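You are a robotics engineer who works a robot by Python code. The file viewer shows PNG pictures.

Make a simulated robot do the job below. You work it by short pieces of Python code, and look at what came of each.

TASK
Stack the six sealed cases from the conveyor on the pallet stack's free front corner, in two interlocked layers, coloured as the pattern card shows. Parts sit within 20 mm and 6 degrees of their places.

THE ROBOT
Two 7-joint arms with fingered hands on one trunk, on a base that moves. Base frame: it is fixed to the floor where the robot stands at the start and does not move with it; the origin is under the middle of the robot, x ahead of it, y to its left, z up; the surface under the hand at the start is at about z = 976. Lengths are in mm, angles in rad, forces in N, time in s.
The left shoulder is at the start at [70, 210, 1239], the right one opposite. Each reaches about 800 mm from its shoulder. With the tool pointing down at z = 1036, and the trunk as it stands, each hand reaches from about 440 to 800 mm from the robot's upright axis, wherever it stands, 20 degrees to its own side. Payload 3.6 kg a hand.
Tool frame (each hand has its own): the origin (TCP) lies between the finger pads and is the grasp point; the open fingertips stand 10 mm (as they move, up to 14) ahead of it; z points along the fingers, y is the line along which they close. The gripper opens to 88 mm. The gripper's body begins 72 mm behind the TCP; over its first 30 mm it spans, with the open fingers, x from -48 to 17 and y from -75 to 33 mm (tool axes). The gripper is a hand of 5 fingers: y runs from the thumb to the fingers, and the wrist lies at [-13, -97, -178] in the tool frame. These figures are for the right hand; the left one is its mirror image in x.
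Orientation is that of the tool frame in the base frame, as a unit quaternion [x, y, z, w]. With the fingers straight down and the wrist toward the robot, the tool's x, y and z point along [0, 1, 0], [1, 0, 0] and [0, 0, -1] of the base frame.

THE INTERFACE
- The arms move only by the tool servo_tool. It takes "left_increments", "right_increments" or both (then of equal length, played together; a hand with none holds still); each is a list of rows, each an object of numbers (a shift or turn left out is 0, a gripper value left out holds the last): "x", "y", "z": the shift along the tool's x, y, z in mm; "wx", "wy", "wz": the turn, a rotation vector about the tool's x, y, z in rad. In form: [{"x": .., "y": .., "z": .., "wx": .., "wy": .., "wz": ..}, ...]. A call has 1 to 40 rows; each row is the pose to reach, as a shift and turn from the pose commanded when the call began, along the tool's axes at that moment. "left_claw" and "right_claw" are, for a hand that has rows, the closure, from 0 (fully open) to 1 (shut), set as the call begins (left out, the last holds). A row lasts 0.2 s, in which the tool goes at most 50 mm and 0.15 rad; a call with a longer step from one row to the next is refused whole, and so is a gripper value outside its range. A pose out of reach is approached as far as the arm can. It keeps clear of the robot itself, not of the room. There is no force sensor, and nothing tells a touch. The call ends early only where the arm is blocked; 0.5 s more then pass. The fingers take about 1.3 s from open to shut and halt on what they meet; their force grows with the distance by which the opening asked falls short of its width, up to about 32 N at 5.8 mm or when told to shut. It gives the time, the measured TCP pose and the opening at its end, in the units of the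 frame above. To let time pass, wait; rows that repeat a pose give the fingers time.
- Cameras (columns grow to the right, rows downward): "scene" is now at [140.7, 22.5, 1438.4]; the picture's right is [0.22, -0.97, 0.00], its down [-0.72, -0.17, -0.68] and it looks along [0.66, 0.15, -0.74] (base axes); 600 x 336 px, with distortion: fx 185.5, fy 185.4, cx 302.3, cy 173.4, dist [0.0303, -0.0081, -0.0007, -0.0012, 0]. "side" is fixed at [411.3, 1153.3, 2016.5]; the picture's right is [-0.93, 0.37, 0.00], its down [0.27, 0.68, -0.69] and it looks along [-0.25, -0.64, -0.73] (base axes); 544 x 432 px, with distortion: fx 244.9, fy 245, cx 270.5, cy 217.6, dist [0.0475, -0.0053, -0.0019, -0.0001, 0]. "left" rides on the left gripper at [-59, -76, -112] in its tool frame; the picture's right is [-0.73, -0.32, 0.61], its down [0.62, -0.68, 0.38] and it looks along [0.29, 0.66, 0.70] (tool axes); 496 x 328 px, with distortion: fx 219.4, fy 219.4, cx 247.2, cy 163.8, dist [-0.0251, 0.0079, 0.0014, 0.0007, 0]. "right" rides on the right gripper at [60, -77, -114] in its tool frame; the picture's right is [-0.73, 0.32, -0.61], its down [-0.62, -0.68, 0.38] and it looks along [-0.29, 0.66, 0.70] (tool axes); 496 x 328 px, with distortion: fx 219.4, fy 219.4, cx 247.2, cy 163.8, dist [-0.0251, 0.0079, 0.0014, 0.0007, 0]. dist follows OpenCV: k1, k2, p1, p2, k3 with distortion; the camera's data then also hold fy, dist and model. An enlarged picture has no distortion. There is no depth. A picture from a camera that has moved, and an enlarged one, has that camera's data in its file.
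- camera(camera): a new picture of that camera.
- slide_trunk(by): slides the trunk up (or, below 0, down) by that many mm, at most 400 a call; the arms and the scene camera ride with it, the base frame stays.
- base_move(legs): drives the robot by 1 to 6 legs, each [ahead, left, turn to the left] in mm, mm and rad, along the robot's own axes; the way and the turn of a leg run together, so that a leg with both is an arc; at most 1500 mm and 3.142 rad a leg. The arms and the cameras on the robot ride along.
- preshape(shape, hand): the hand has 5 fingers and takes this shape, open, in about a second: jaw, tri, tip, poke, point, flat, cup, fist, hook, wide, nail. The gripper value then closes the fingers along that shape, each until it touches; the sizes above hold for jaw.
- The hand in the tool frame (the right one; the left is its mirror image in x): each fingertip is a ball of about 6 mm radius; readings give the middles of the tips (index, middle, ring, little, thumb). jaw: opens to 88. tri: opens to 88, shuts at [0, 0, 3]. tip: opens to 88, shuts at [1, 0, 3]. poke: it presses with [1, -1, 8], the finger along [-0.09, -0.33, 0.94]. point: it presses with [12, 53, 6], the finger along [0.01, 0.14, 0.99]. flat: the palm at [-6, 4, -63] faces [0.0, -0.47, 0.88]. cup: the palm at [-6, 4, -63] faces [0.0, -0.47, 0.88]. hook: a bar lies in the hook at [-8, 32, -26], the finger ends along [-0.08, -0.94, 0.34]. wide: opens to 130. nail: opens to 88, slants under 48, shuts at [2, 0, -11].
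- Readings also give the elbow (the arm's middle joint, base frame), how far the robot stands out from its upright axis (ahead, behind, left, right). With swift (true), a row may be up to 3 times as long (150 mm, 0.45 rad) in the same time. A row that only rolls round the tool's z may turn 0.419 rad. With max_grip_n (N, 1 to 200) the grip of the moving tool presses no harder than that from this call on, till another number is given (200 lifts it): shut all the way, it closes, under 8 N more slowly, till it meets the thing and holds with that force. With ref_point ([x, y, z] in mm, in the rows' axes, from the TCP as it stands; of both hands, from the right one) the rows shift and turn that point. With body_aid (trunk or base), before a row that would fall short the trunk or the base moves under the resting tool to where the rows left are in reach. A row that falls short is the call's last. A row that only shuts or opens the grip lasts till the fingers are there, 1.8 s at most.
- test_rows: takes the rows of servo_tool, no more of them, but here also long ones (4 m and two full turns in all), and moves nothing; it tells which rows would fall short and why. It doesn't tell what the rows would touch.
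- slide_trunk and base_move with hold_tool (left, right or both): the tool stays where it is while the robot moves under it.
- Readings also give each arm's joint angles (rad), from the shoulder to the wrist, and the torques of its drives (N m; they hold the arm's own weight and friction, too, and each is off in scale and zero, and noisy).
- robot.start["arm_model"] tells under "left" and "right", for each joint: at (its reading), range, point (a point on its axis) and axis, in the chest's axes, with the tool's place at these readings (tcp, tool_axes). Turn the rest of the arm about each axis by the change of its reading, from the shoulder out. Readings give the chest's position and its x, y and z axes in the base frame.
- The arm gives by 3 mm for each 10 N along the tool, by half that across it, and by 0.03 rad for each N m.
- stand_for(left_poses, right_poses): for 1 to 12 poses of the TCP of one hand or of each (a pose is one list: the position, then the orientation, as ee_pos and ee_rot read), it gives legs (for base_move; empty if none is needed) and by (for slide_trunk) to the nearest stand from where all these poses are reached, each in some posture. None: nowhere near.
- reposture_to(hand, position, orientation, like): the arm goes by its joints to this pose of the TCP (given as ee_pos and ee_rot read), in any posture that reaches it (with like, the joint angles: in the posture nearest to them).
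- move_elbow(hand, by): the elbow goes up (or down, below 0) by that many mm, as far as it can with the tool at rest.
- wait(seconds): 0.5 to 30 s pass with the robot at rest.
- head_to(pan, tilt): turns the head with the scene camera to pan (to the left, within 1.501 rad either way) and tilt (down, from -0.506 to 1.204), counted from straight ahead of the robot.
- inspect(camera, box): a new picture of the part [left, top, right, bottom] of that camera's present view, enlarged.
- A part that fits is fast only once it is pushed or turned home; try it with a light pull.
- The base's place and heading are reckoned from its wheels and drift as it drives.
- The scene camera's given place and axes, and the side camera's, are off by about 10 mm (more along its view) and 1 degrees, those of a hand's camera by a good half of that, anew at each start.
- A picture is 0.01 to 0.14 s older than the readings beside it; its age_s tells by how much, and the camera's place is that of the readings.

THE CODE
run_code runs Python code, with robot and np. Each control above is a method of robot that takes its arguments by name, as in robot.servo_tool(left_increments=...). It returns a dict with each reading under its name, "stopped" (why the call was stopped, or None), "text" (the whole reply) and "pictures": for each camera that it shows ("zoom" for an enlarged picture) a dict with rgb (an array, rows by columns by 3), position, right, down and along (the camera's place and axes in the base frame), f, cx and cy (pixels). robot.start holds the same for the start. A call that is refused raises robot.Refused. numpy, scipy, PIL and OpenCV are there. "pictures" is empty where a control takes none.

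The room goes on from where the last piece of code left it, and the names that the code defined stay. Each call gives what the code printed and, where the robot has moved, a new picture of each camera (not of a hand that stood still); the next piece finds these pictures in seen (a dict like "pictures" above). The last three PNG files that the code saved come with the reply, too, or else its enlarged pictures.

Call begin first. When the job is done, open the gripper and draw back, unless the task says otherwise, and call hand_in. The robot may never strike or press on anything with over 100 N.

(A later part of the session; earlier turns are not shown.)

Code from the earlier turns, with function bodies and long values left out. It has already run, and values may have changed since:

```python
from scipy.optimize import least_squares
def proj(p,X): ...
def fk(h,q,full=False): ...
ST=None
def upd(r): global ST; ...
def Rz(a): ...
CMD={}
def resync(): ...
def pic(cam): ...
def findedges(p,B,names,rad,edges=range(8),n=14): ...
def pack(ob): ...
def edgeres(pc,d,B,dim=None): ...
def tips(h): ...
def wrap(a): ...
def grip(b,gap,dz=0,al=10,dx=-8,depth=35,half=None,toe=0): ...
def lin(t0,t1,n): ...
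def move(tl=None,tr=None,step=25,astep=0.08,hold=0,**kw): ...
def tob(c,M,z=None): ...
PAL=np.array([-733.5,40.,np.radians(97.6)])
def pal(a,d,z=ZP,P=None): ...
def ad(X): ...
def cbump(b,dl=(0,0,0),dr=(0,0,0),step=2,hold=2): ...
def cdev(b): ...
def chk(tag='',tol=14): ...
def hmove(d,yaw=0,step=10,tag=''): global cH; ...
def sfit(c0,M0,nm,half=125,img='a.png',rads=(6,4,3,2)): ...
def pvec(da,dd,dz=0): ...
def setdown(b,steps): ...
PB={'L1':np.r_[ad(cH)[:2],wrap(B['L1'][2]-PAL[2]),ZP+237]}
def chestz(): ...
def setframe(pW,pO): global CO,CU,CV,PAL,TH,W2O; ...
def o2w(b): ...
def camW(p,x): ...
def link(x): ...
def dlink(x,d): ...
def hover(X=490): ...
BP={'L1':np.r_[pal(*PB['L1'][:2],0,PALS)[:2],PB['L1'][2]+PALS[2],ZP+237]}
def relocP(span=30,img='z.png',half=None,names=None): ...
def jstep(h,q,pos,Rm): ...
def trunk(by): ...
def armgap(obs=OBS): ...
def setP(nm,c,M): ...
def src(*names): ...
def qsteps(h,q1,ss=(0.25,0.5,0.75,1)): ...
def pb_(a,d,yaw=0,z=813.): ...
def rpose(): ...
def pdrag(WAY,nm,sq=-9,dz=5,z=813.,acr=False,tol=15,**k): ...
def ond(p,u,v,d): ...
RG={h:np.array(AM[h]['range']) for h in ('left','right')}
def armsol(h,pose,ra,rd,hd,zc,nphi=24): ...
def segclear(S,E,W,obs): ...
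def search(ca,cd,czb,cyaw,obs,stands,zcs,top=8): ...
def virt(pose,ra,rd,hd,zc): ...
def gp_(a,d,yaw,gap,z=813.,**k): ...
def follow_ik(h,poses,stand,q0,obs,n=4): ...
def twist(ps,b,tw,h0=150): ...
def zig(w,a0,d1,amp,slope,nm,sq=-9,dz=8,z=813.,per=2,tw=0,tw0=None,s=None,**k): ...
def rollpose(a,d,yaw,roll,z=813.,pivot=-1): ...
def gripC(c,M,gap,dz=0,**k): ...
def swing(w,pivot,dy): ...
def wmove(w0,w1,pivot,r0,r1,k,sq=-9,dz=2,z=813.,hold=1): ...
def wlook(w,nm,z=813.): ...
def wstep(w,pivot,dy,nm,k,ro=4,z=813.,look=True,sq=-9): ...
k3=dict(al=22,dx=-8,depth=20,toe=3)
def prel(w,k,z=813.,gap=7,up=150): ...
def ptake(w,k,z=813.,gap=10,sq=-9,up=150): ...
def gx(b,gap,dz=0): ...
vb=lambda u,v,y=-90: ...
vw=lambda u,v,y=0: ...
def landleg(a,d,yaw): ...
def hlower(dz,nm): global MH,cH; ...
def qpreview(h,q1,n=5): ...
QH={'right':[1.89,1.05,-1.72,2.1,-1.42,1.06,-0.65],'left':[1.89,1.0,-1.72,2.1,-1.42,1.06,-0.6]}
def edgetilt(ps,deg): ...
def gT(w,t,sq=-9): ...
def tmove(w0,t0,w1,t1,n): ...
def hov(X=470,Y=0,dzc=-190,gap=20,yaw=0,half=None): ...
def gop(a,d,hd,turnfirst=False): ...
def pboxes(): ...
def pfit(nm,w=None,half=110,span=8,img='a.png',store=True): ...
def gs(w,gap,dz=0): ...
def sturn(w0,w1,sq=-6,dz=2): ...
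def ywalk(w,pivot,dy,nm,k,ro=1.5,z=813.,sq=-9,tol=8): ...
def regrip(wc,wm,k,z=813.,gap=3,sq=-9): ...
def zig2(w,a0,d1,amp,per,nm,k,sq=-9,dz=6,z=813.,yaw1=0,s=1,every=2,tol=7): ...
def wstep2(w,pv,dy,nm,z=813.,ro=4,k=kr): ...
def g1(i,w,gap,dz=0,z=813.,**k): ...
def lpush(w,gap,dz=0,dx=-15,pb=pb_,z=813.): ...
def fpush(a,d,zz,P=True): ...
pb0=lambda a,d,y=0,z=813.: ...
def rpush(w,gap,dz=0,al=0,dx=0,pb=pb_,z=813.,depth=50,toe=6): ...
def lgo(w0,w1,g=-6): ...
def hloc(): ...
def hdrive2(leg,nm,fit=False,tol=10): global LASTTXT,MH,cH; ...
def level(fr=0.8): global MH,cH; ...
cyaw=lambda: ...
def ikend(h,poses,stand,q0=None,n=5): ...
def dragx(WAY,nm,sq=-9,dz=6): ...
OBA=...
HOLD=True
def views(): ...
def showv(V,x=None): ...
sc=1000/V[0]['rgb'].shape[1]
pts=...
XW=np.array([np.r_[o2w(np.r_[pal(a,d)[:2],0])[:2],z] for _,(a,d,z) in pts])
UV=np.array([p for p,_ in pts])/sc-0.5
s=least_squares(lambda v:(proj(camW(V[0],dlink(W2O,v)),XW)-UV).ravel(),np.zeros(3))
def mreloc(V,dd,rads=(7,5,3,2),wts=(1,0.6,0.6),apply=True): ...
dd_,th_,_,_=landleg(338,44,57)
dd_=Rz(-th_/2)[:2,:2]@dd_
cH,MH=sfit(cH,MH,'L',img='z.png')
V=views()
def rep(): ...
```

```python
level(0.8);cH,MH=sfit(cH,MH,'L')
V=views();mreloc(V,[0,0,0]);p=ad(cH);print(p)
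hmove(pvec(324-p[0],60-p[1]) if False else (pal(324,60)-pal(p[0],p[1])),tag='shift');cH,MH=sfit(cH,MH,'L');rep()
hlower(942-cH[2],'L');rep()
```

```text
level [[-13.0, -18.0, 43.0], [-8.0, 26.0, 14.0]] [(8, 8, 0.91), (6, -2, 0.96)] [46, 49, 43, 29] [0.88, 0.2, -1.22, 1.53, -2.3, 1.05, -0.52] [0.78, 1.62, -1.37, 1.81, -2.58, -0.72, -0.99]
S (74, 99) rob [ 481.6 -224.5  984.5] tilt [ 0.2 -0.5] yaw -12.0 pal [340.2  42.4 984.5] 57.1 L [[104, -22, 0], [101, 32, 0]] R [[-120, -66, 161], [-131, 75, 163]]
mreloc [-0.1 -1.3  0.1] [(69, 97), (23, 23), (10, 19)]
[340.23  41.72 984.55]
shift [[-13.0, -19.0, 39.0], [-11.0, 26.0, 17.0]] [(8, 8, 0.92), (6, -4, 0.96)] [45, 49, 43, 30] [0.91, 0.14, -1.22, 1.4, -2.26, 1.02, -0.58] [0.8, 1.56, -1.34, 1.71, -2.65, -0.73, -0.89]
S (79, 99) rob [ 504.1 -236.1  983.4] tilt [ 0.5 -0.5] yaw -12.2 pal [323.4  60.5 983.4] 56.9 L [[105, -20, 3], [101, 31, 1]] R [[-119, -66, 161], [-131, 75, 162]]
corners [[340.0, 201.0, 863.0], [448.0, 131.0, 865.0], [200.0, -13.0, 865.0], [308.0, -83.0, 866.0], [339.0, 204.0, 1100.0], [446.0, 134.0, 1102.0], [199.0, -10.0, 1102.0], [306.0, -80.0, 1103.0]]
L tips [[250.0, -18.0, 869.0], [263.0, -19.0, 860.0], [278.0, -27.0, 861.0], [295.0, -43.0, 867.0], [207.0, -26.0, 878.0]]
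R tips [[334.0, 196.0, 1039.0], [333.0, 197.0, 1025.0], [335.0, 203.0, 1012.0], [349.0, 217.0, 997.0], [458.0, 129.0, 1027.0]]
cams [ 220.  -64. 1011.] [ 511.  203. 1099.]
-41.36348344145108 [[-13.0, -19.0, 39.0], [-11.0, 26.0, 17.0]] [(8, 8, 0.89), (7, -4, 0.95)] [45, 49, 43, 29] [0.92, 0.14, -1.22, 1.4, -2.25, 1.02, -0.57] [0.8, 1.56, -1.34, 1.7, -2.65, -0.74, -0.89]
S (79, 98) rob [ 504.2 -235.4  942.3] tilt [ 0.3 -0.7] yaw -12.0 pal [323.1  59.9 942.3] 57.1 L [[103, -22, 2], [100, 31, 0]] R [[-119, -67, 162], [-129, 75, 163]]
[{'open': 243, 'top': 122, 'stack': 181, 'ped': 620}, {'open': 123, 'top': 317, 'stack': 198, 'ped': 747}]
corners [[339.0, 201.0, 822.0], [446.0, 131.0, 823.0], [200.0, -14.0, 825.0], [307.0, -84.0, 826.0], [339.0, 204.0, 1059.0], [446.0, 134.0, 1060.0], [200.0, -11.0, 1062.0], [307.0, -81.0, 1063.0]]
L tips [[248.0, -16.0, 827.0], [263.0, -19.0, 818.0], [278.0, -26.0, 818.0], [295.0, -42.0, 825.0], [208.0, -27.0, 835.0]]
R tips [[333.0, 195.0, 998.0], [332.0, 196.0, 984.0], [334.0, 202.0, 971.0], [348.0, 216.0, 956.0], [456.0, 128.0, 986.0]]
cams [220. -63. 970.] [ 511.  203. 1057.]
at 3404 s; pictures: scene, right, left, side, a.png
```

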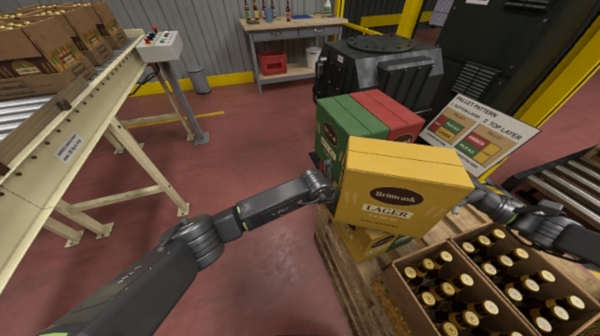

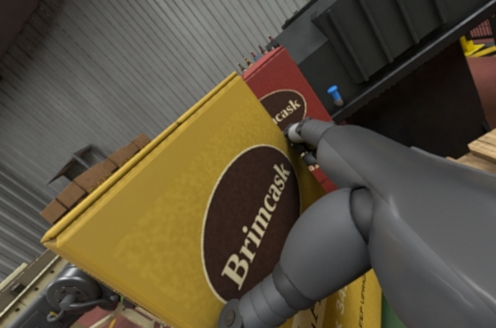

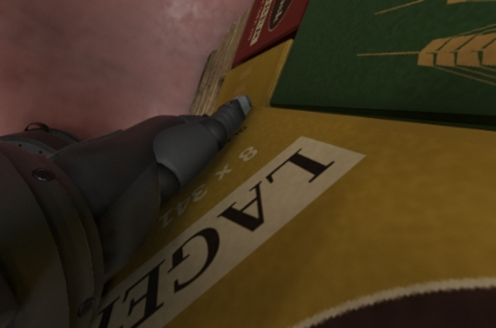

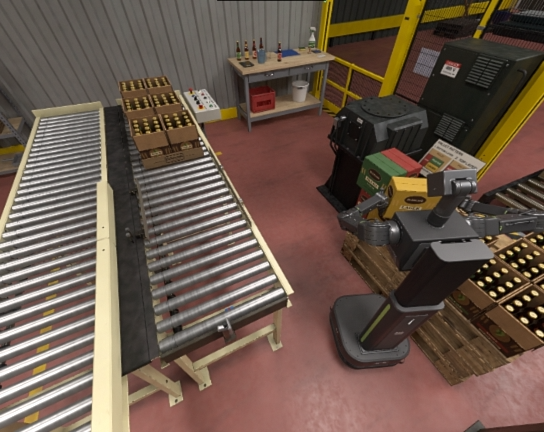

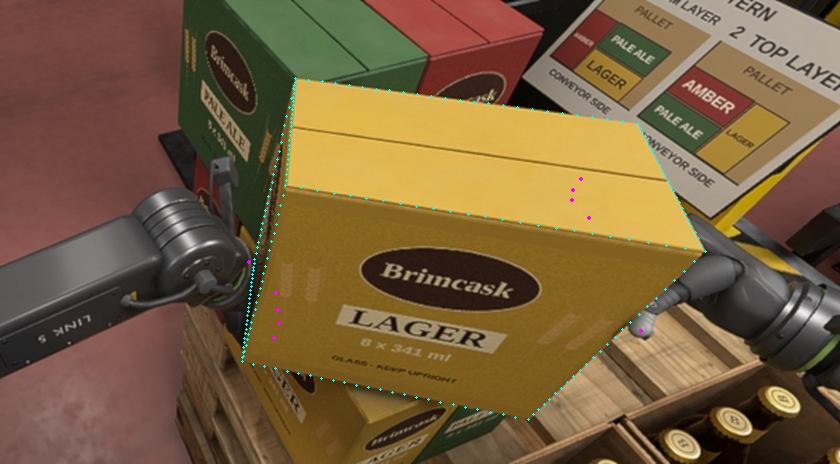

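```python
bS=tob(cH,MH);print(cdev(bS))
setdown(bS,[((0,0,-7),(0,0,-7)),((0,0,-7),(0,0,-7)),((0,0,-5),(0,0,-4)),((0,1,-5),(0,-1,-2)),((0,1,-5),(0,-2,-1))])
cH,MH=sfit(cH-[0,0,15],MH,'L');rep()
```

```text
[[-9.0, -21.0, 39.0], [-16.0, 23.0, 17.0]]
[[-8.0, -22.0, 40.0], [-12.0, 24.0, 18.0]] 818.0
[[-7.0, -22.0, 39.0], [-13.0, 22.0, 13.0]] 812.0
[[-5.0, -22.0, 34.0], [-9.0, 21.0, 8.0]] 809.0
[[-7.0, -19.0, 20.0], [-10.0, 17.0, 7.0]] 811.0
[[-6.0, -17.0, 16.0], [-9.0, 17.0, 1.0]] 809.0
S (79, 100) rob [ 502.8 -234.6  926.7] tilt [-0.1  0.1] yaw -12.0 pal [324.1  58.6 926.7] 57.1 L [[104, -21, 1], [102, 30, -3]] R [[-121, -66, 160], [-130, 76, 163]]
corners [[340.0, 201.0, 808.0], [447.0, 131.0, 808.0], [201.0, -14.0, 808.0], [308.0, -83.0, 808.0], [340.0, 201.0, 1045.0], [448.0, 131.0, 1045.0], [201.0, -14.0, 1045.0], [308.0, -84.0, 1045.0]]
L tips [[250.0, -17.0, 809.0], [263.0, -20.0, 797.0], [278.0, -27.0, 798.0], [294.0, -43.0, 806.0], [208.0, -28.0, 813.0]]
R tips [[334.0, 195.0, 983.0], [334.0, 196.0, 969.0], [336.0, 201.0, 956.0], [350.0, 216.0, 941.0], [459.0, 127.0, 972.0]]
cams [221. -63. 949.] [ 514.  202. 1041.]
at 3411 s; pictures: scene, right, left, side, a.png
```

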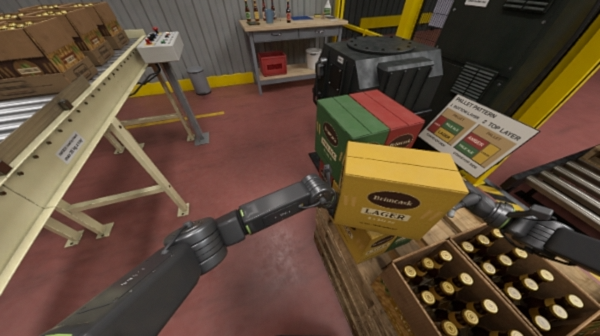

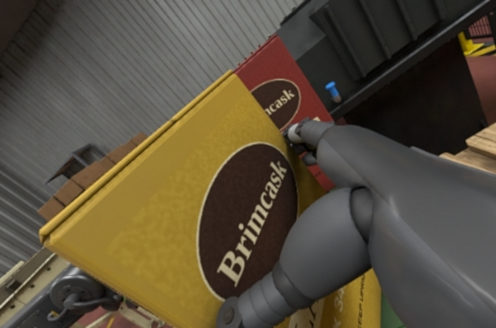

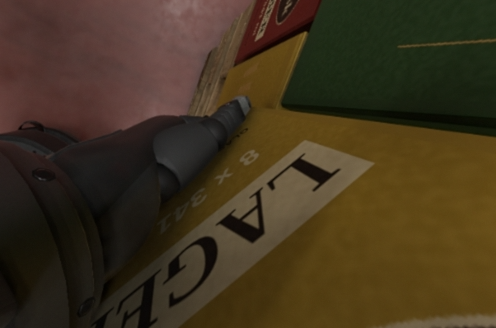

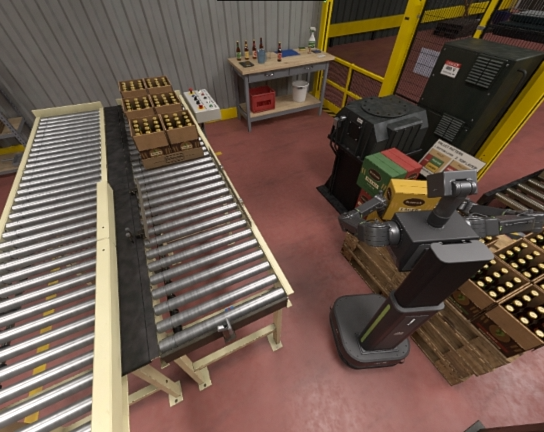

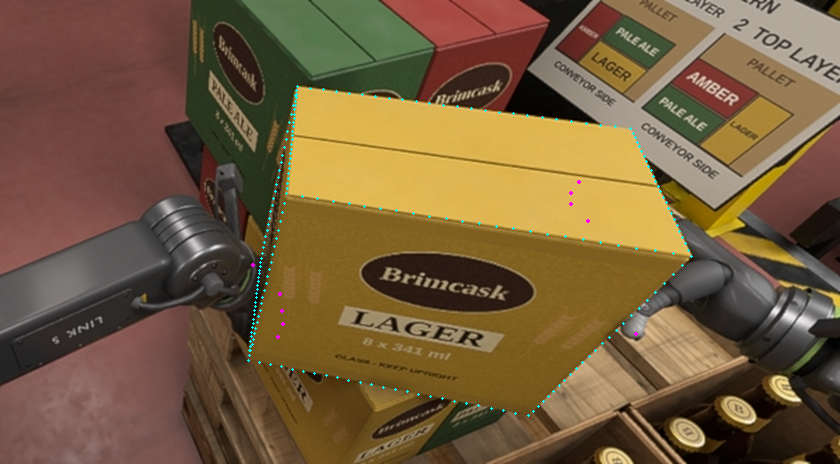

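```python
setdown(bS,[((0,2,-5),(1,-3,0)),((1,3,-5),(1,-4,0)),((0,4,-5),(1,-6,0)),((0,4,-4),(0,-10,0))])
c,M=sfit(cH,MH,'L');print(np.array([ad(t) for t in tips('left')]).round(0).tolist())
```

```text
[[-8.0, -12.0, 6.0], [-8.0, 7.0, 4.0]] 810.0
[[-5.0, -7.0, 0.0], [-8.0, 7.0, 1.0]] 804.0
[[-6.0, -1.0, -10.0], [-9.0, 2.0, -8.0]] 801.0
[[-8.0, -7.0, -6.0], [-9.0, 0.0, -7.0]] 796.0
S (87, 105) rob [ 502.6 -234.4  926.9] tilt [-0.1  0. ] yaw -11.9 pal [324.2  58.4 926.9] 57.2 L [[114, -24, -13], [111, 25, -14]] R [[-139, -69, 163], [-146, 73, 165]]
[[242.0, -24.0, 796.0], [256.0, -27.0, 787.0], [271.0, -34.0, 787.0], [285.0, -49.0, 794.0], [201.0, -35.0, 804.0]]
at 3418 s; pictures: scene, right, left, side, a.png
```

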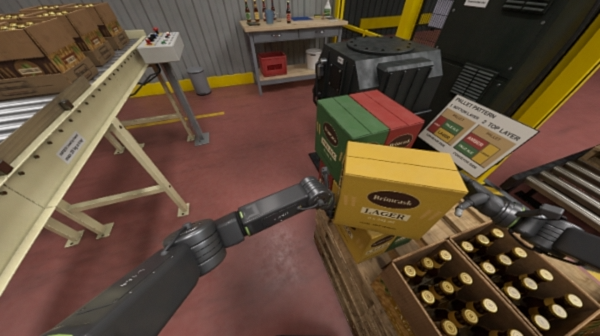

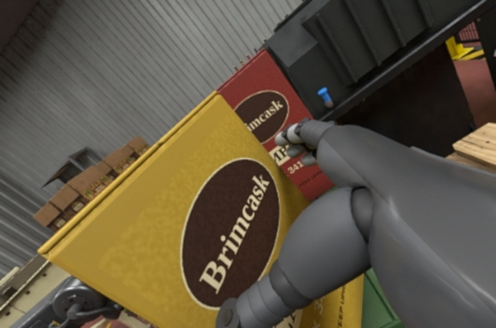

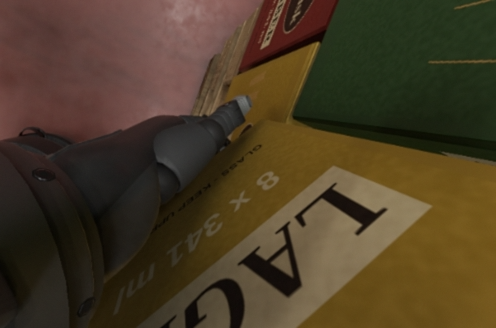

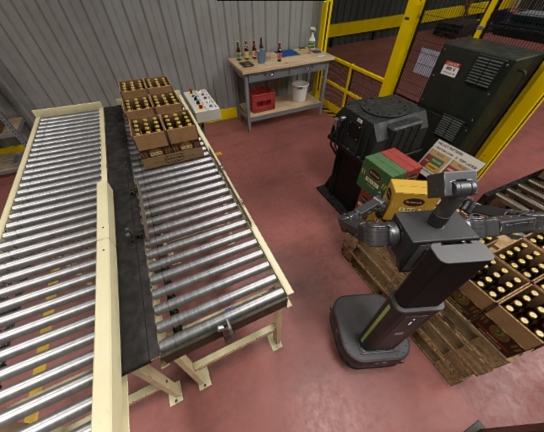

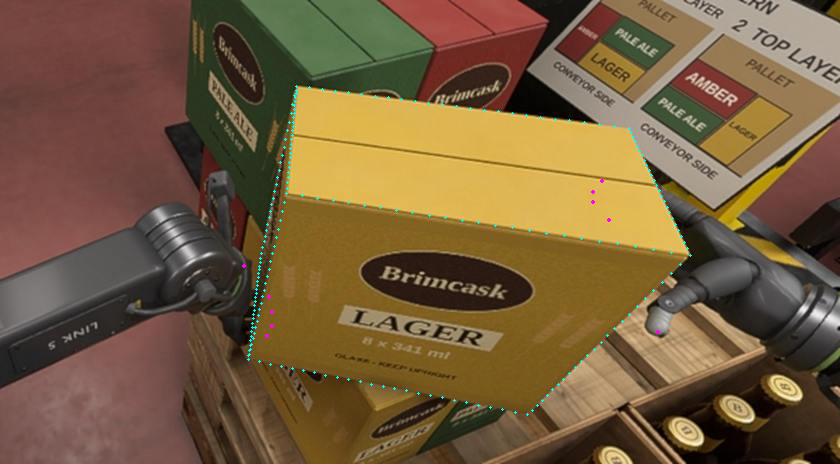

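```python
resync();cbump(bS,(0,65,-2),(0,-15,0),step=8,hold=1);resync()
c,M=sfit(c,M,'L');HOLD=False
PB['L2']=np.array([0,0,0,1050.]);setP('L2',c,M);print(PB['L2'],BP.keys())
print(np.array([ad(t) for t in tips('left')]).round(0).tolist(),chestz())
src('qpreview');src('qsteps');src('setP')
```

```text
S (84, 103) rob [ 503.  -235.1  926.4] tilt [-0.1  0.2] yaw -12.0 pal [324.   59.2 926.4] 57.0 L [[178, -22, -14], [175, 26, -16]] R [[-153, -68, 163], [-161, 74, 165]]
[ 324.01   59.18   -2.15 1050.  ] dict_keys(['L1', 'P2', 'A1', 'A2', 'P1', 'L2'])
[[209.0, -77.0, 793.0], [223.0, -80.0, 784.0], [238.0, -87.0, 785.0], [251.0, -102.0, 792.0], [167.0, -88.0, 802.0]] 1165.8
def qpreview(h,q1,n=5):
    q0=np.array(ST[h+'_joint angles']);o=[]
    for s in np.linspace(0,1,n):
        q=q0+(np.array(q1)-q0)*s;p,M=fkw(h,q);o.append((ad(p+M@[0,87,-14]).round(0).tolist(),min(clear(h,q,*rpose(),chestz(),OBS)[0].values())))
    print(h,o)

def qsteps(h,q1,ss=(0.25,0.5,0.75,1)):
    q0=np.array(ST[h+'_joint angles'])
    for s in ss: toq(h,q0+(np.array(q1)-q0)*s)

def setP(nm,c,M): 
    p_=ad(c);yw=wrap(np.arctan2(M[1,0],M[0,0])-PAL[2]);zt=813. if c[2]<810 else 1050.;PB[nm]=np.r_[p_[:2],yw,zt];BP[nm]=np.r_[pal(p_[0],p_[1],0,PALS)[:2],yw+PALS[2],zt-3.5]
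at 3420 s; pictures: scene, right, left, side, a.png
```

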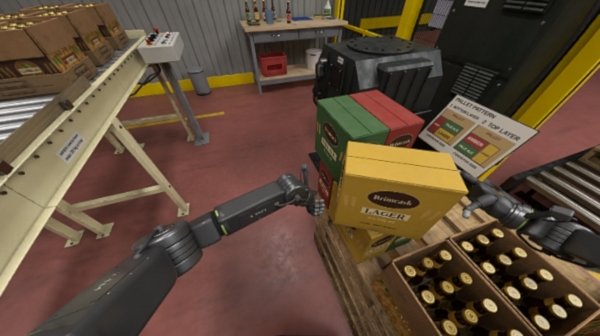

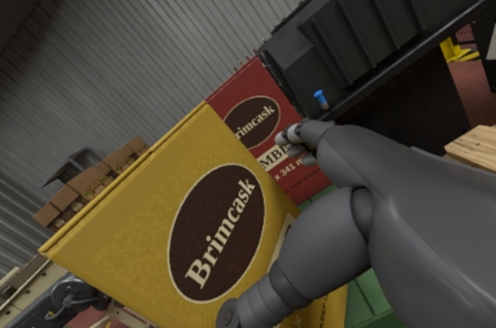

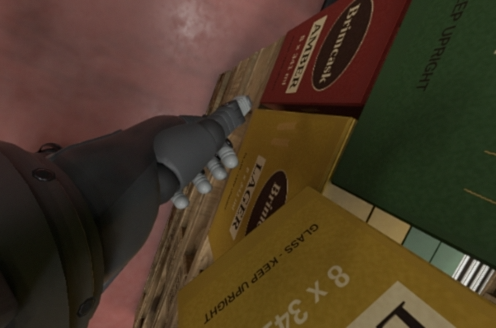

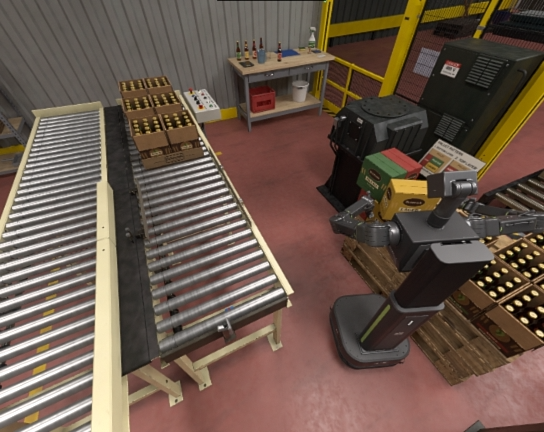

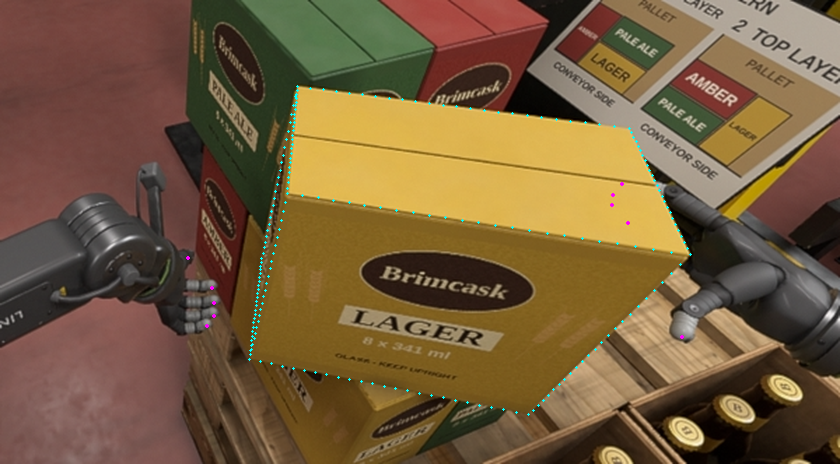

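```python
trunk(1400-chestz());ra,rd,hd=rpose();gop(ra,-450,hd);resync()
p,M_=CMD['left'];move((p+[0,0,200],M_),None,step=25,hold=1);resync()
upd(robot.preshape(shape='flat',hand='left'));upd(robot.preshape(shape='flat',hand='right'));resync()
print(ST['left_joint angles'],ST['right_joint angles'],chestz(),rpose())
qpreview('left',QH['left']);qpreview('right',QH['right'])
```

```text
base [-410.8  790.8] -103.65
[1.279, 0.372, -1.213, 1.642, -1.895, 1.204, -0.487] [0.85, 1.543, -1.435, 1.576, -2.66, -0.841, -0.876] 1398.7 (np.float64(711.0185789091558), np.float64(-448.72701324333144), np.float64(69.25923801250956))
left [([189.0, -206.0, 1176.0], 652), ([175.0, -255.0, 1200.0], 693), ([170.0, -308.0, 1219.0], 733), ([175.0, -362.0, 1233.0], 770), ([192.0, -410.0, 1243.0], 804)]
right [([339.0, 126.0, 1217.0], 348), ([251.0, 129.0, 1241.0], 389), ([201.0, 70.0, 1245.0], 456), ([213.0, -31.0, 1242.0], 531), ([300.0, -114.0, 1244.0], 564)]
at 3431 s; pictures: scene, right, left, side
```

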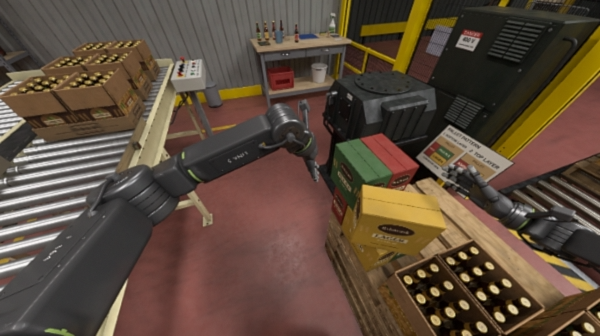

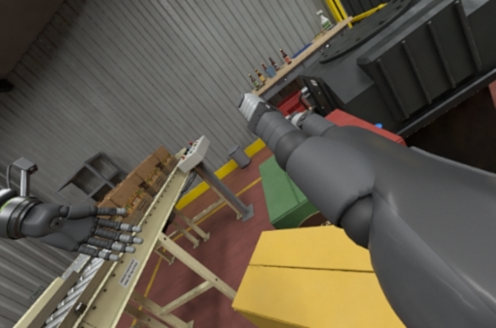

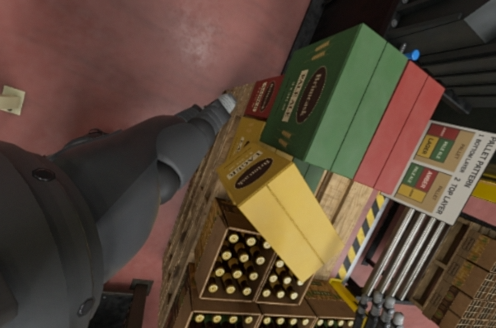

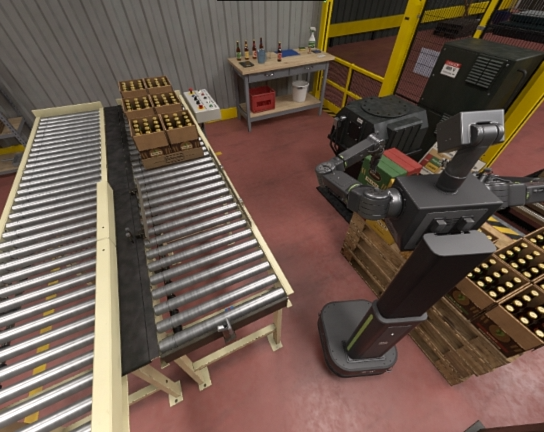

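```python
qsteps('left',QH['left'],(0.5,1));qsteps('right',QH['right'],(0.35,0.7,1));resync();hover(470);resync()
OBL={'open':([462,10,576],[1200,420,820]),'top':([-62,4,813],[197,263,1050]),'ped':([-900,285,0],[-232,950,1075])}
def ikp(h,poses,stand,q0=None,n=3,obs=OBL):
    q=np.array(QH[h] if q0 is None else q0,float);p0=fk(h,q);out=[]
    for t in poses:
        t=virt(t,*stand);mg=9
        for (tt,) in lin([p0],[t],n):
            q=jstep(h,q,*tt);mg=min(mg,np.min(np.minimum(q-RG[h][:,0],RG[h][:,1]-q)))
        e=np.linalg.norm(fk(h,q)[0]-t[0]);p0=t;out.append(round(float(mg if e<2 else -e/50),2))
    return out,q.round(2).tolist()
WAY=[(324,59,57),(332,90,68),(331,115,80),(328,131,90)]
res=[]
for ra in (480,560,640,720):
  for hd in (40,55,70):
    for zc in (1220,1300):
      for al in (22,):
        kk=dict(k3,al=al);st=(ra,-340,hd,zc)
        o=[ikp(h,[grip(pb0(*WAY[0],1050),10,dz=110,**kk)[i]]+[grip(pb0(*w,1050),0,**kk)[i] for w in WAY],st) for i,h in enumerate(('left','right'))]
        res.append((min(min(o[0][0]),min(o[1][0])),st,al,o))
for r in sorted(res,key=lambda r:-r[0])[:10]: print(r)
```

```text
left [1.543, 0.682, -1.419, 1.885, -1.689, 1.164, -0.531] [ 525.    8. 1283.]
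left [1.916, 1.002, -1.737, 2.112, -1.41, 1.056, -0.59] [ 471.   96. 1310.]
right [1.183, 1.375, -1.504, 1.761, -2.251, -0.185, -0.775] [ 585. -304. 1273.]
right [1.566, 1.208, -1.606, 1.95, -1.782, 0.504, -0.728] [ 582. -187. 1304.]
right [1.845, 1.063, -1.674, 2.11, -1.44, 1.077, -0.642] [ 477. -114. 1307.]
(0.17, (640, -340, 70, 1300), 22, [([0.44, 0.51, 0.41, 0.28, 0.17], [1.31, -0.23, -1.81, 1.47, -2.41, 1.17, 0.62]), ([0.33, 0.45, 0.47, 0.48, 0.31], [1.52, 1.21, -2.01, 1.15, -0.69, 1.11, -2.43])])
(0.17, (720, -340, 70, 1300), 22, [([0.47, 0.53, 0.45, 0.34, 0.25], [1.38, -0.16, -1.83, 1.33, -2.28, 0.99, 0.46]), ([0.4, 0.59, 0.62, 0.42, 0.17], [1.35, 0.93, -1.74, 0.78, -0.77, 1.24, -2.41])])
(0.16, (640, -340, 70, 1220), 22, [([0.43, 0.53, 0.42, 0.28, 0.17], [1.6, -0.23, -1.79, 1.57, -2.16, 1.16, 0.68]), ([0.2, 0.31, 0.44, 0.3, 0.16], [1.7, 1.29, -1.96, 1.26, -0.83, 1.25, -2.25])])
(0.1, (640, -340, 55, 1300), 22, [([0.42, 0.57, 0.45, 0.25, 0.1], [1.29, 0.08, -1.75, 1.71, -2.49, 1.31, 0.76]), ([0.41, 0.6, 0.61, 0.36, 0.13], [1.34, 0.75, -1.67, 0.83, -0.89, 1.28, -2.39])])
(0.09, (720, -340, 70, 1220), 22, [([0.43, 0.55, 0.47, 0.36, 0.26], [1.62, -0.15, -1.83, 1.43, -2.06, 1.01, 0.48]), ([0.3, 0.41, 0.5, 0.29, 0.09], [1.53, 1.02, -1.76, 0.93, -0.83, 1.33, -2.26])])
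(0.05, (560, -340, 70, 1300), 22, [([0.36, 0.43, 0.3, 0.17, 0.05], [1.26, -0.35, -1.83, 1.54, -2.47, 1.32, 0.76]), ([0.21, 0.33, 0.31, 0.22, 0.2], [1.83, 1.43, -2.36, 1.37, -0.72, 1.08, -2.48])])
(0.05, (640, -340, 55, 1220), 22, [([0.41, 0.52, 0.42, 0.24, 0.1], [1.56, 0.08, -1.77, 1.8, -2.24, 1.31, 0.82]), ([0.33, 0.43, 0.46, 0.25, 0.05], [1.5, 0.83, -1.67, 0.97, -0.91, 1.36, -2.25])])
(0.03, (560, -340, 70, 1220), 22, [([0.37, 0.44, 0.3, 0.15, 0.03], [1.59, -0.37, -1.78, 1.63, -2.19, 1.29, 0.85]), ([0.06, 0.17, 0.28, 0.19, 0.11], [1.92, 1.55, -2.13, 1.47, -0.92, 1.3, -2.25])])
(-0.02, (560, -340, 55, 1220), 22, [([0.35, 0.4, 0.28, 0.1, -0.02], [1.56, -0.11, -1.76, 1.83, -2.25, 1.44, 0.99]), ([0.25, 0.35, 0.44, 0.27, 0.12], [1.59, 1.1, -1.82, 1.27, -0.87, 1.3, -2.26])])
(-0.04, (560, -340, 55, 1300), 22, [([0.33, 0.43, 0.28, 0.09, -0.04], [1.25, -0.09, -1.78, 1.74, -2.53, 1.46, 0.89]), ([0.36, 0.44, 0.58, 0.42, 0.24], [1.42, 1.03, -1.84, 1.17, -0.82, 1.18, -2.4])])
at 3440 s; pictures: scene, right, left, side
```

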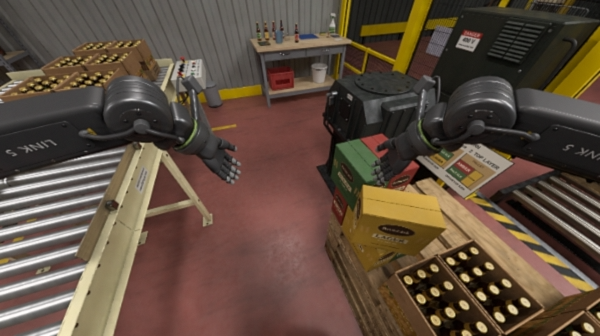

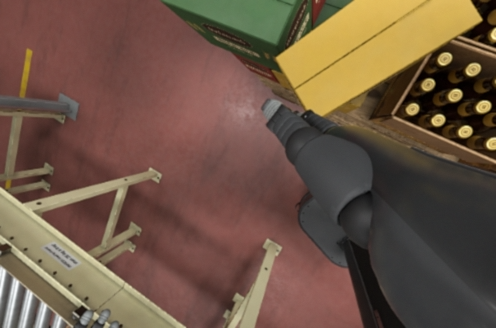

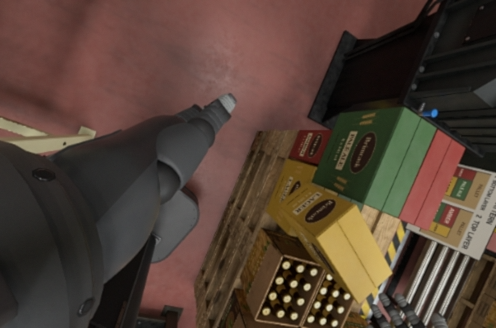

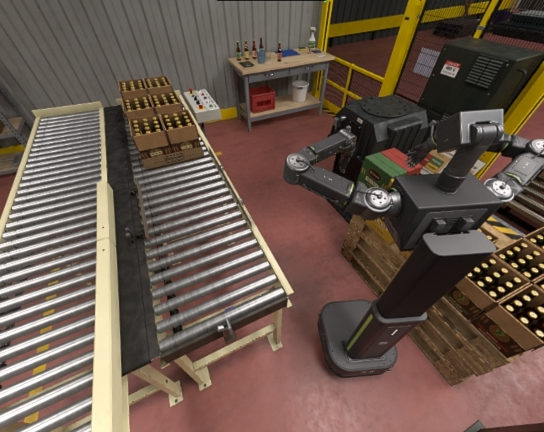

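```python
for st in [(690,-340,70,1300),(690,-340,75,1300),(690,-340,80,1300),(720,-340,78,1300),(690,-340,75,1340)]:
    print(st,[ikp(h,[grip(pb0(*WAY[0],1050),10,dz=110,**k3)[i]]+[grip(pb0(*w,1050),0,**k3)[i] for w in WAY+[(328,140,93)]],st) for i,h in enumerate(('left','right'))])
gop(690,-345,75);trunk(1310-chestz());resync()
relocP(span=24,half=120);print(rpose());wL=pfit('L2')
print(np.array([ad(t) for t in tips('right')]).round(0).tolist())
```

```text
(690, -340, 70, 1300) [([0.47, 0.53, 0.44, 0.33, 0.23, 0.17], [1.34, -0.23, -1.81, 1.34, -2.35, 1.1, 0.56]), ([0.38, 0.54, 0.57, 0.46, 0.23, 0.14], [1.37, 0.98, -1.81, 0.79, -0.72, 1.27, -2.49])]
(690, -340, 75, 1300) [([0.47, 0.41, 0.32, 0.21, 0.11, 0.06], [1.35, -0.34, -1.84, 1.25, -2.3, 1.04, 0.51]), ([0.34, 0.47, 0.47, 0.49, 0.29, 0.2], [1.46, 1.13, -1.98, 0.9, -0.62, 1.21, -2.52])]
(690, -340, 80, 1300) [([0.36, 0.29, 0.2, 0.1, -0.0, -0.05], [1.36, -0.45, -1.87, 1.15, -2.24, 0.99, 0.46]), ([0.3, 0.41, 0.35, 0.31, 0.32, 0.25], [1.6, 1.25, -2.21, 0.98, -0.52, 1.17, -2.57])]
(720, -340, 78, 1300) [([0.4, 0.33, 0.25, 0.15, 0.05, 0.0], [1.39, -0.4, -1.88, 1.11, -2.19, 0.93, 0.41]), ([0.35, 0.48, 0.48, 0.49, 0.27, 0.17], [1.43, 1.1, -1.97, 0.79, -0.58, 1.24, -2.54])]
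(690, -340, 75, 1340) [([0.47, 0.38, 0.3, 0.2, 0.1, 0.05], [1.22, -0.35, -1.84, 1.17, -2.4, 1.01, 0.48]), ([0.34, 0.42, 0.44, 0.51, 0.32, 0.22], [1.32, 1.05, -1.94, 0.78, -0.56, 1.19, -2.61])]
base [-507.4  758.8] -98.03
reloc (85, 133) [ 0.8  3.7 -0. ]
(np.float64(692.9097645172982), np.float64(-345.49814041779354), np.float64(74.89125407866972))
U L2 (61, 88) [323.9  59.1  57.4]
[[246.0, -41.0, 1173.0], [258.0, -45.0, 1157.0], [278.0, -49.0, 1158.0], [302.0, -59.0, 1172.0], [238.0, -38.0, 1218.0]]
at 3446 s; pictures: scene, right, left, side, z.png, a.png
```

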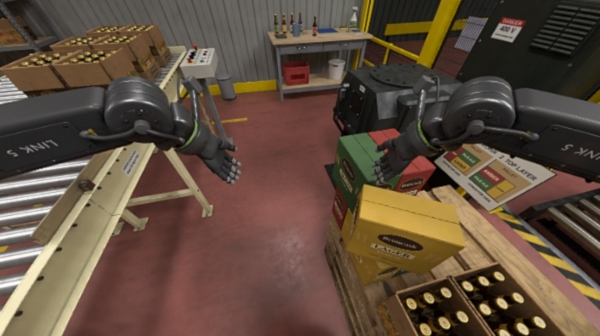

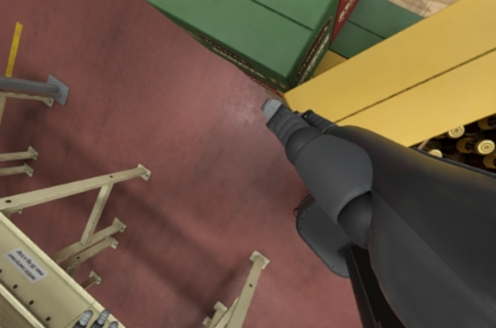

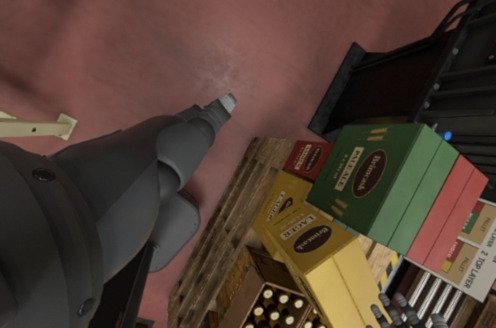

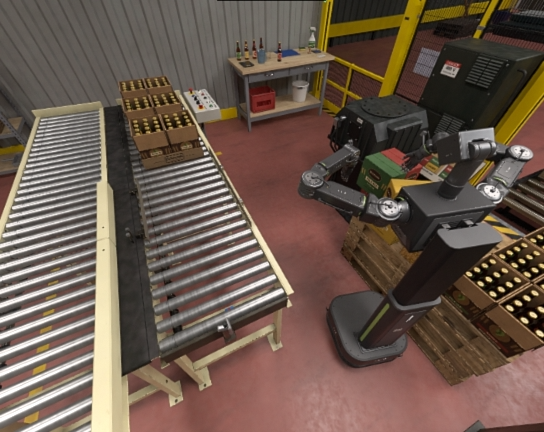

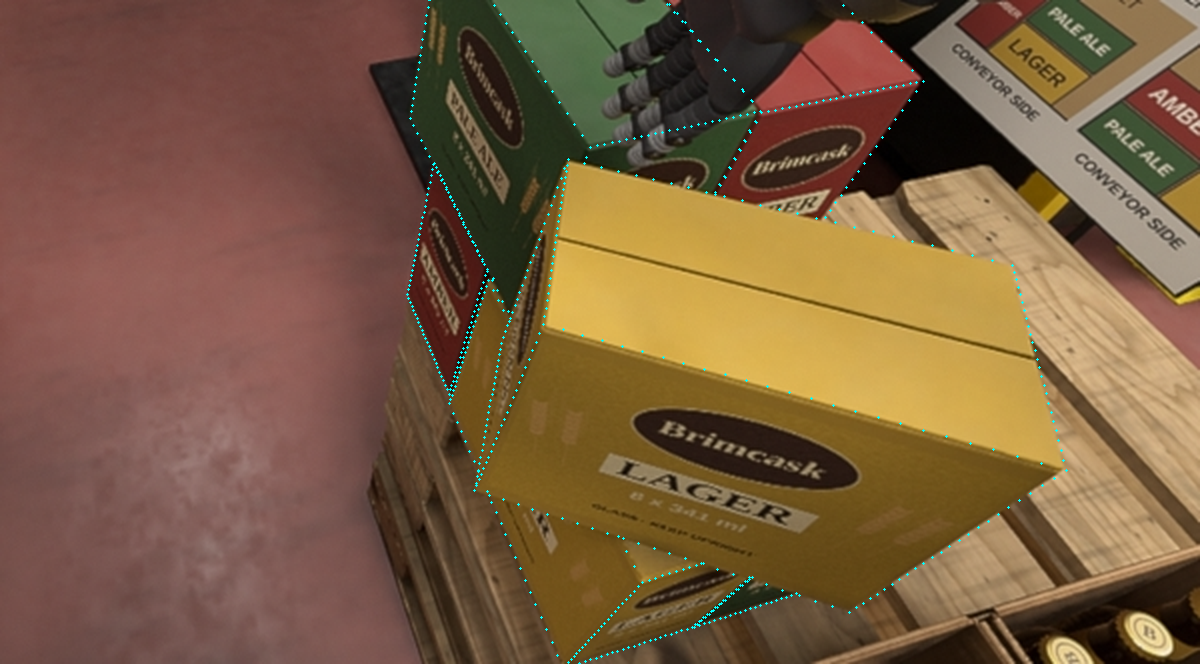

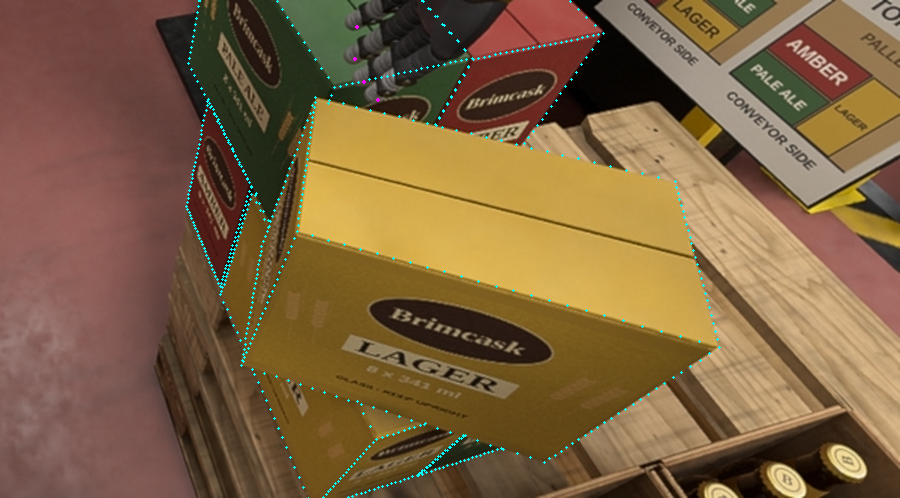

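```python
gop(690,-342,71);resync()
move(*grip(pb_(324,59,57.3,1050),25,dz=175,**k3),step=20,astep=0.07,hold=1);resync()
relocP(span=16,half=120);print(rpose());wL=pfit('L2')
ptake(wL,k3,z=1050.,up=150)
print(ST['left_joint angles'],ST['right_joint angles'],chestz())
```

```text
base [-512.3  757.6] -101.76
reloc (88, 140) [ 0.4  1.2 -0.2]
(np.float64(693.1385240001152), np.float64(-339.4644121686332), np.float64(71.27467730739338))
U L2 (62, 95) [323.7  58.9  57.5]
down [[-2.0, -2.0, 4.0], [-2.0, -2.0, -0.0]] [{'open': 379, 'ped': 624}, {'open': 292, 'ped': 687}]
squeeze [[-6.0, -20.0, 2.0], [3.0, 22.0, 2.0]]
[1.449, 0.086, -1.911, 1.438, -1.862, 0.627, -0.377] [1.408, 1.506, -1.904, 1.902, -1.482, 0.538, -1.175] 1311.9
at 3459 s; pictures: scene, right, left, side, z.png, a.png
```

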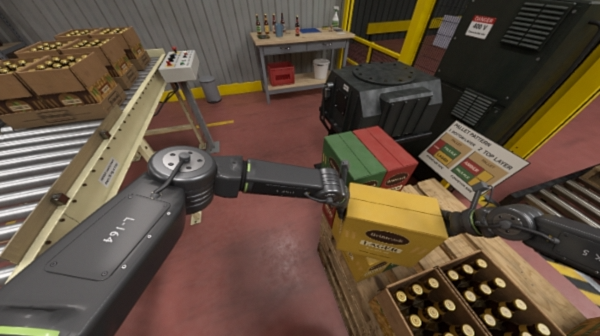

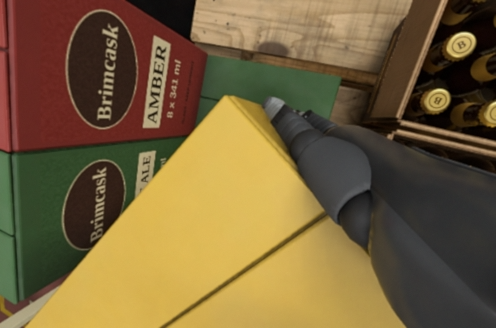

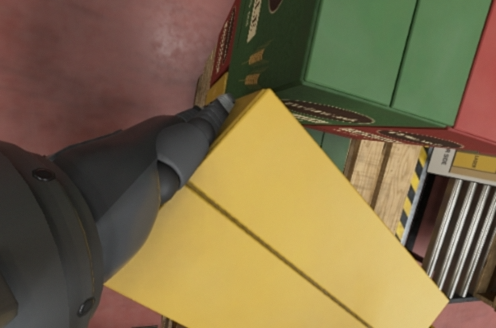

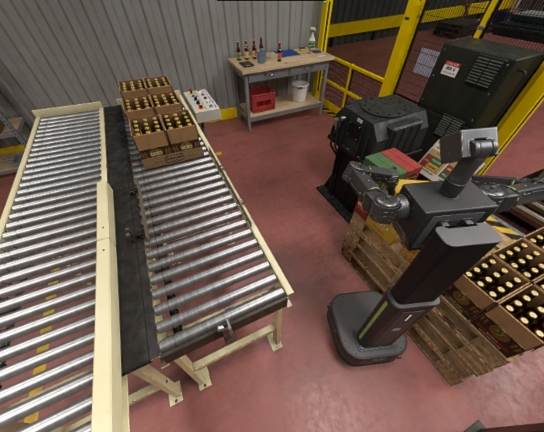

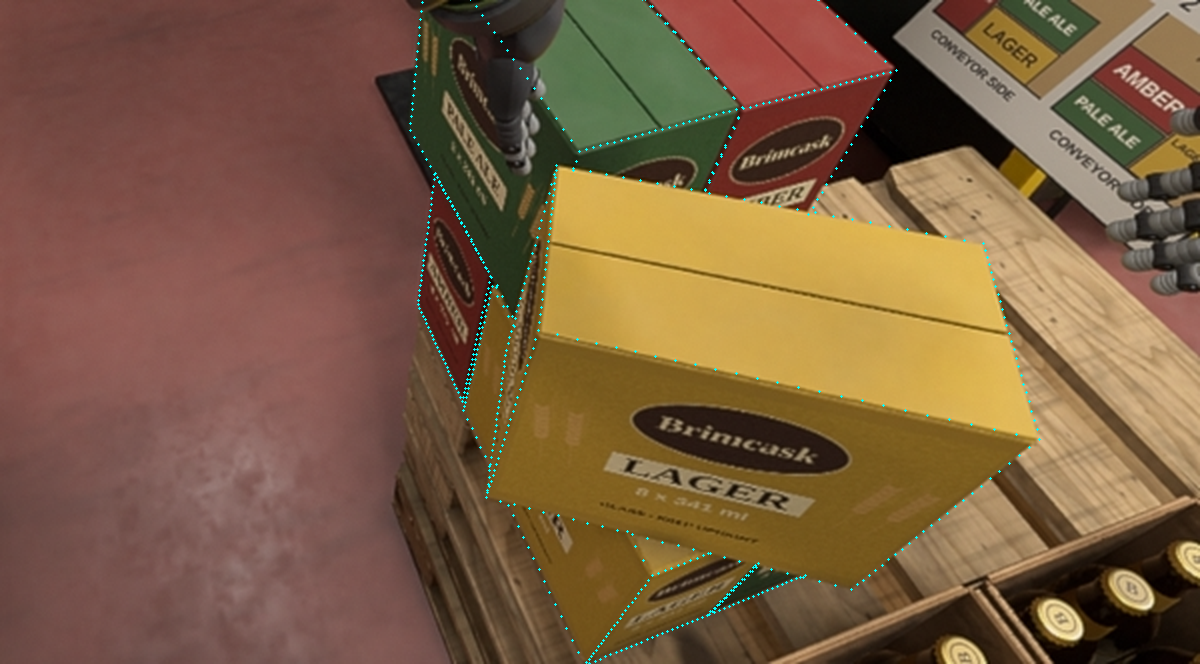

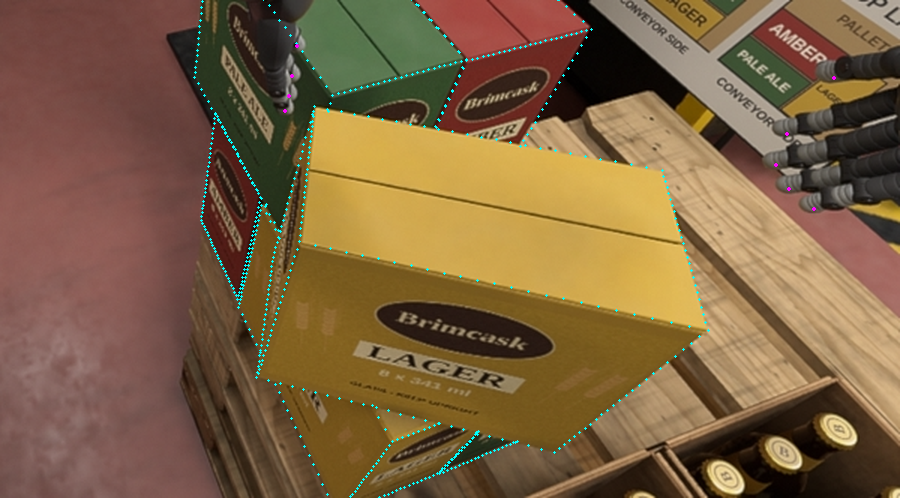

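```python
c,M=pdrag([wL,(328,76,63),(331,94,71)],'L2',sq=-9,dz=6,z=1050.,**k3)
```

```text
[328  76  63] [[-7.0, -35.0, 8.0], [4.0, 11.0, 8.0]] [{'open': 362, 'ped': 635}, {'open': 297, 'ped': 672}]
S (69, 83) rob [ 475.3 -270.8  925.9] tilt [ 0.  -0.2] yaw -10.5 pal [329.5  69.2 925.9] 60.9 L [[133, -39, 151], [133, 20, 149]] R [[-132, -31, 136], [-134, -55, 196]]
[331  94  71] [[-1.0, -39.0, 7.0], [4.0, 16.0, 3.0]] [{'open': 347, 'ped': 650}, {'open': 301, 'ped': 653}]
S (68, 79) rob [ 472.6 -288.2  926.9] tilt [ 0.  -0.2] yaw -4.6 pal [338.1  85.2 926.9] 66.6 L [[135, -38, 151], [133, 21, 149]] R [[-131, -42, 137], [-132, -65, 198]]
at 3463 s; pictures: scene, right, left, side, a.png
```

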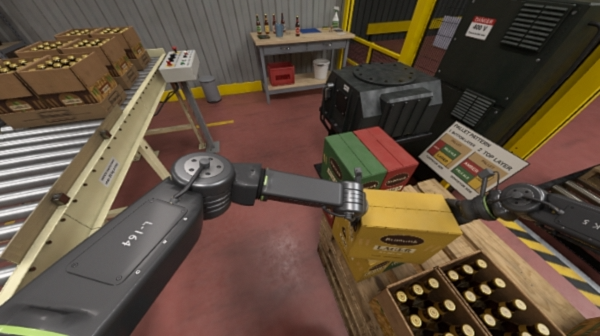

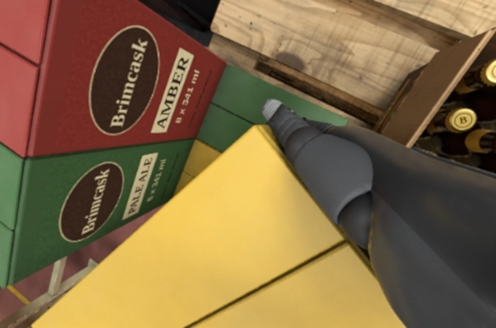

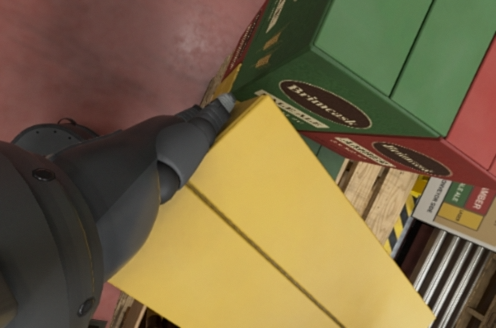

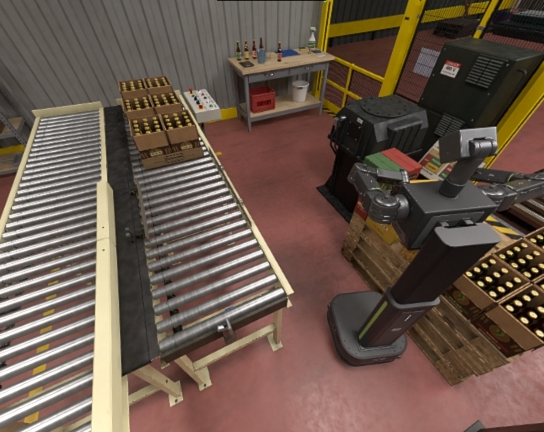

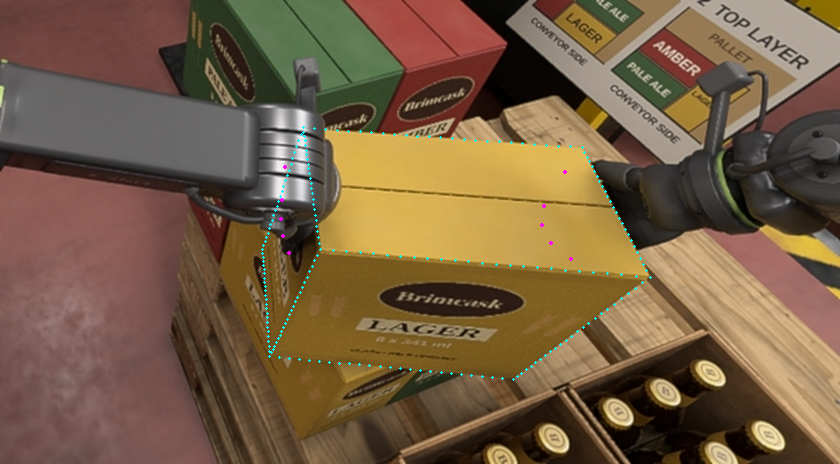

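```python
def wof(c,M): return (*ad(c)[:2],np.degrees(wrap(np.arctan2(M[1,0],M[0,0])-PAL[2]-np.pi)))
wm=wof(c,M);print(wm)
move(*grip(pb_(331,88,70,1050),-7,dz=2,**k3),step=3,hold=1)
regrip((331,87,69),wm,k3,z=1050.,gap=4,sq=-10)
c,M=sfit(c,M,'L');wm=wof(c,M)
c,M=pdrag([wm,(333,86,74),(329,87,82)],'L2',sq=-10,dz=7,z=1050.,**k3)
```

```text
(np.float64(338.05217255439794), np.float64(85.20516089916028), np.float64(66.64616667550334))
regrip [[-5.0, -27.0, 2.0], [1.0, 20.0, -4.0]]
S (66, 82) rob [ 472.3 -288.6  926.7] tilt [ 0.  -0.3] yaw -4.6 pal [338.   85.2 926.7] 66.8 L [[134, -40, 145], [134, 20, 143]] R [[-131, -27, 132], [-132, -48, 194]]
[333  86  74] [[-5.0, -22.0, 10.0], [8.0, 30.0, 5.0]] [{'open': 342, 'ped': 665}, {'open': 301, 'ped': 649}]
S (62, 81) rob [ 470.6 -284.6  931.8] tilt [ 0.4 -1.2] yaw 1.1 pal [338.8  81.1 931.8] 72.4 L [[131, -45, 145], [130, 15, 140]] R [[-136, -30, 134], [-137, -52, 194]]
[329  87  82] [[-2.0, -24.0, 7.0], [-1.0, 34.0, 1.0]] [{'open': 335, 'ped': 682}, {'open': 306, 'ped': 620}]
S (61, 78) rob [ 476.7 -287.7  929.8] tilt [ 0.1 -0.3] yaw 8.0 pal [334.   86.  929.8] 79.2 L [[133, -41, 149], [131, 18, 146]] R [[-134, -32, 136], [-136, -54, 196]]
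at 3474 s; pictures: scene, right, left, side, a.png
```

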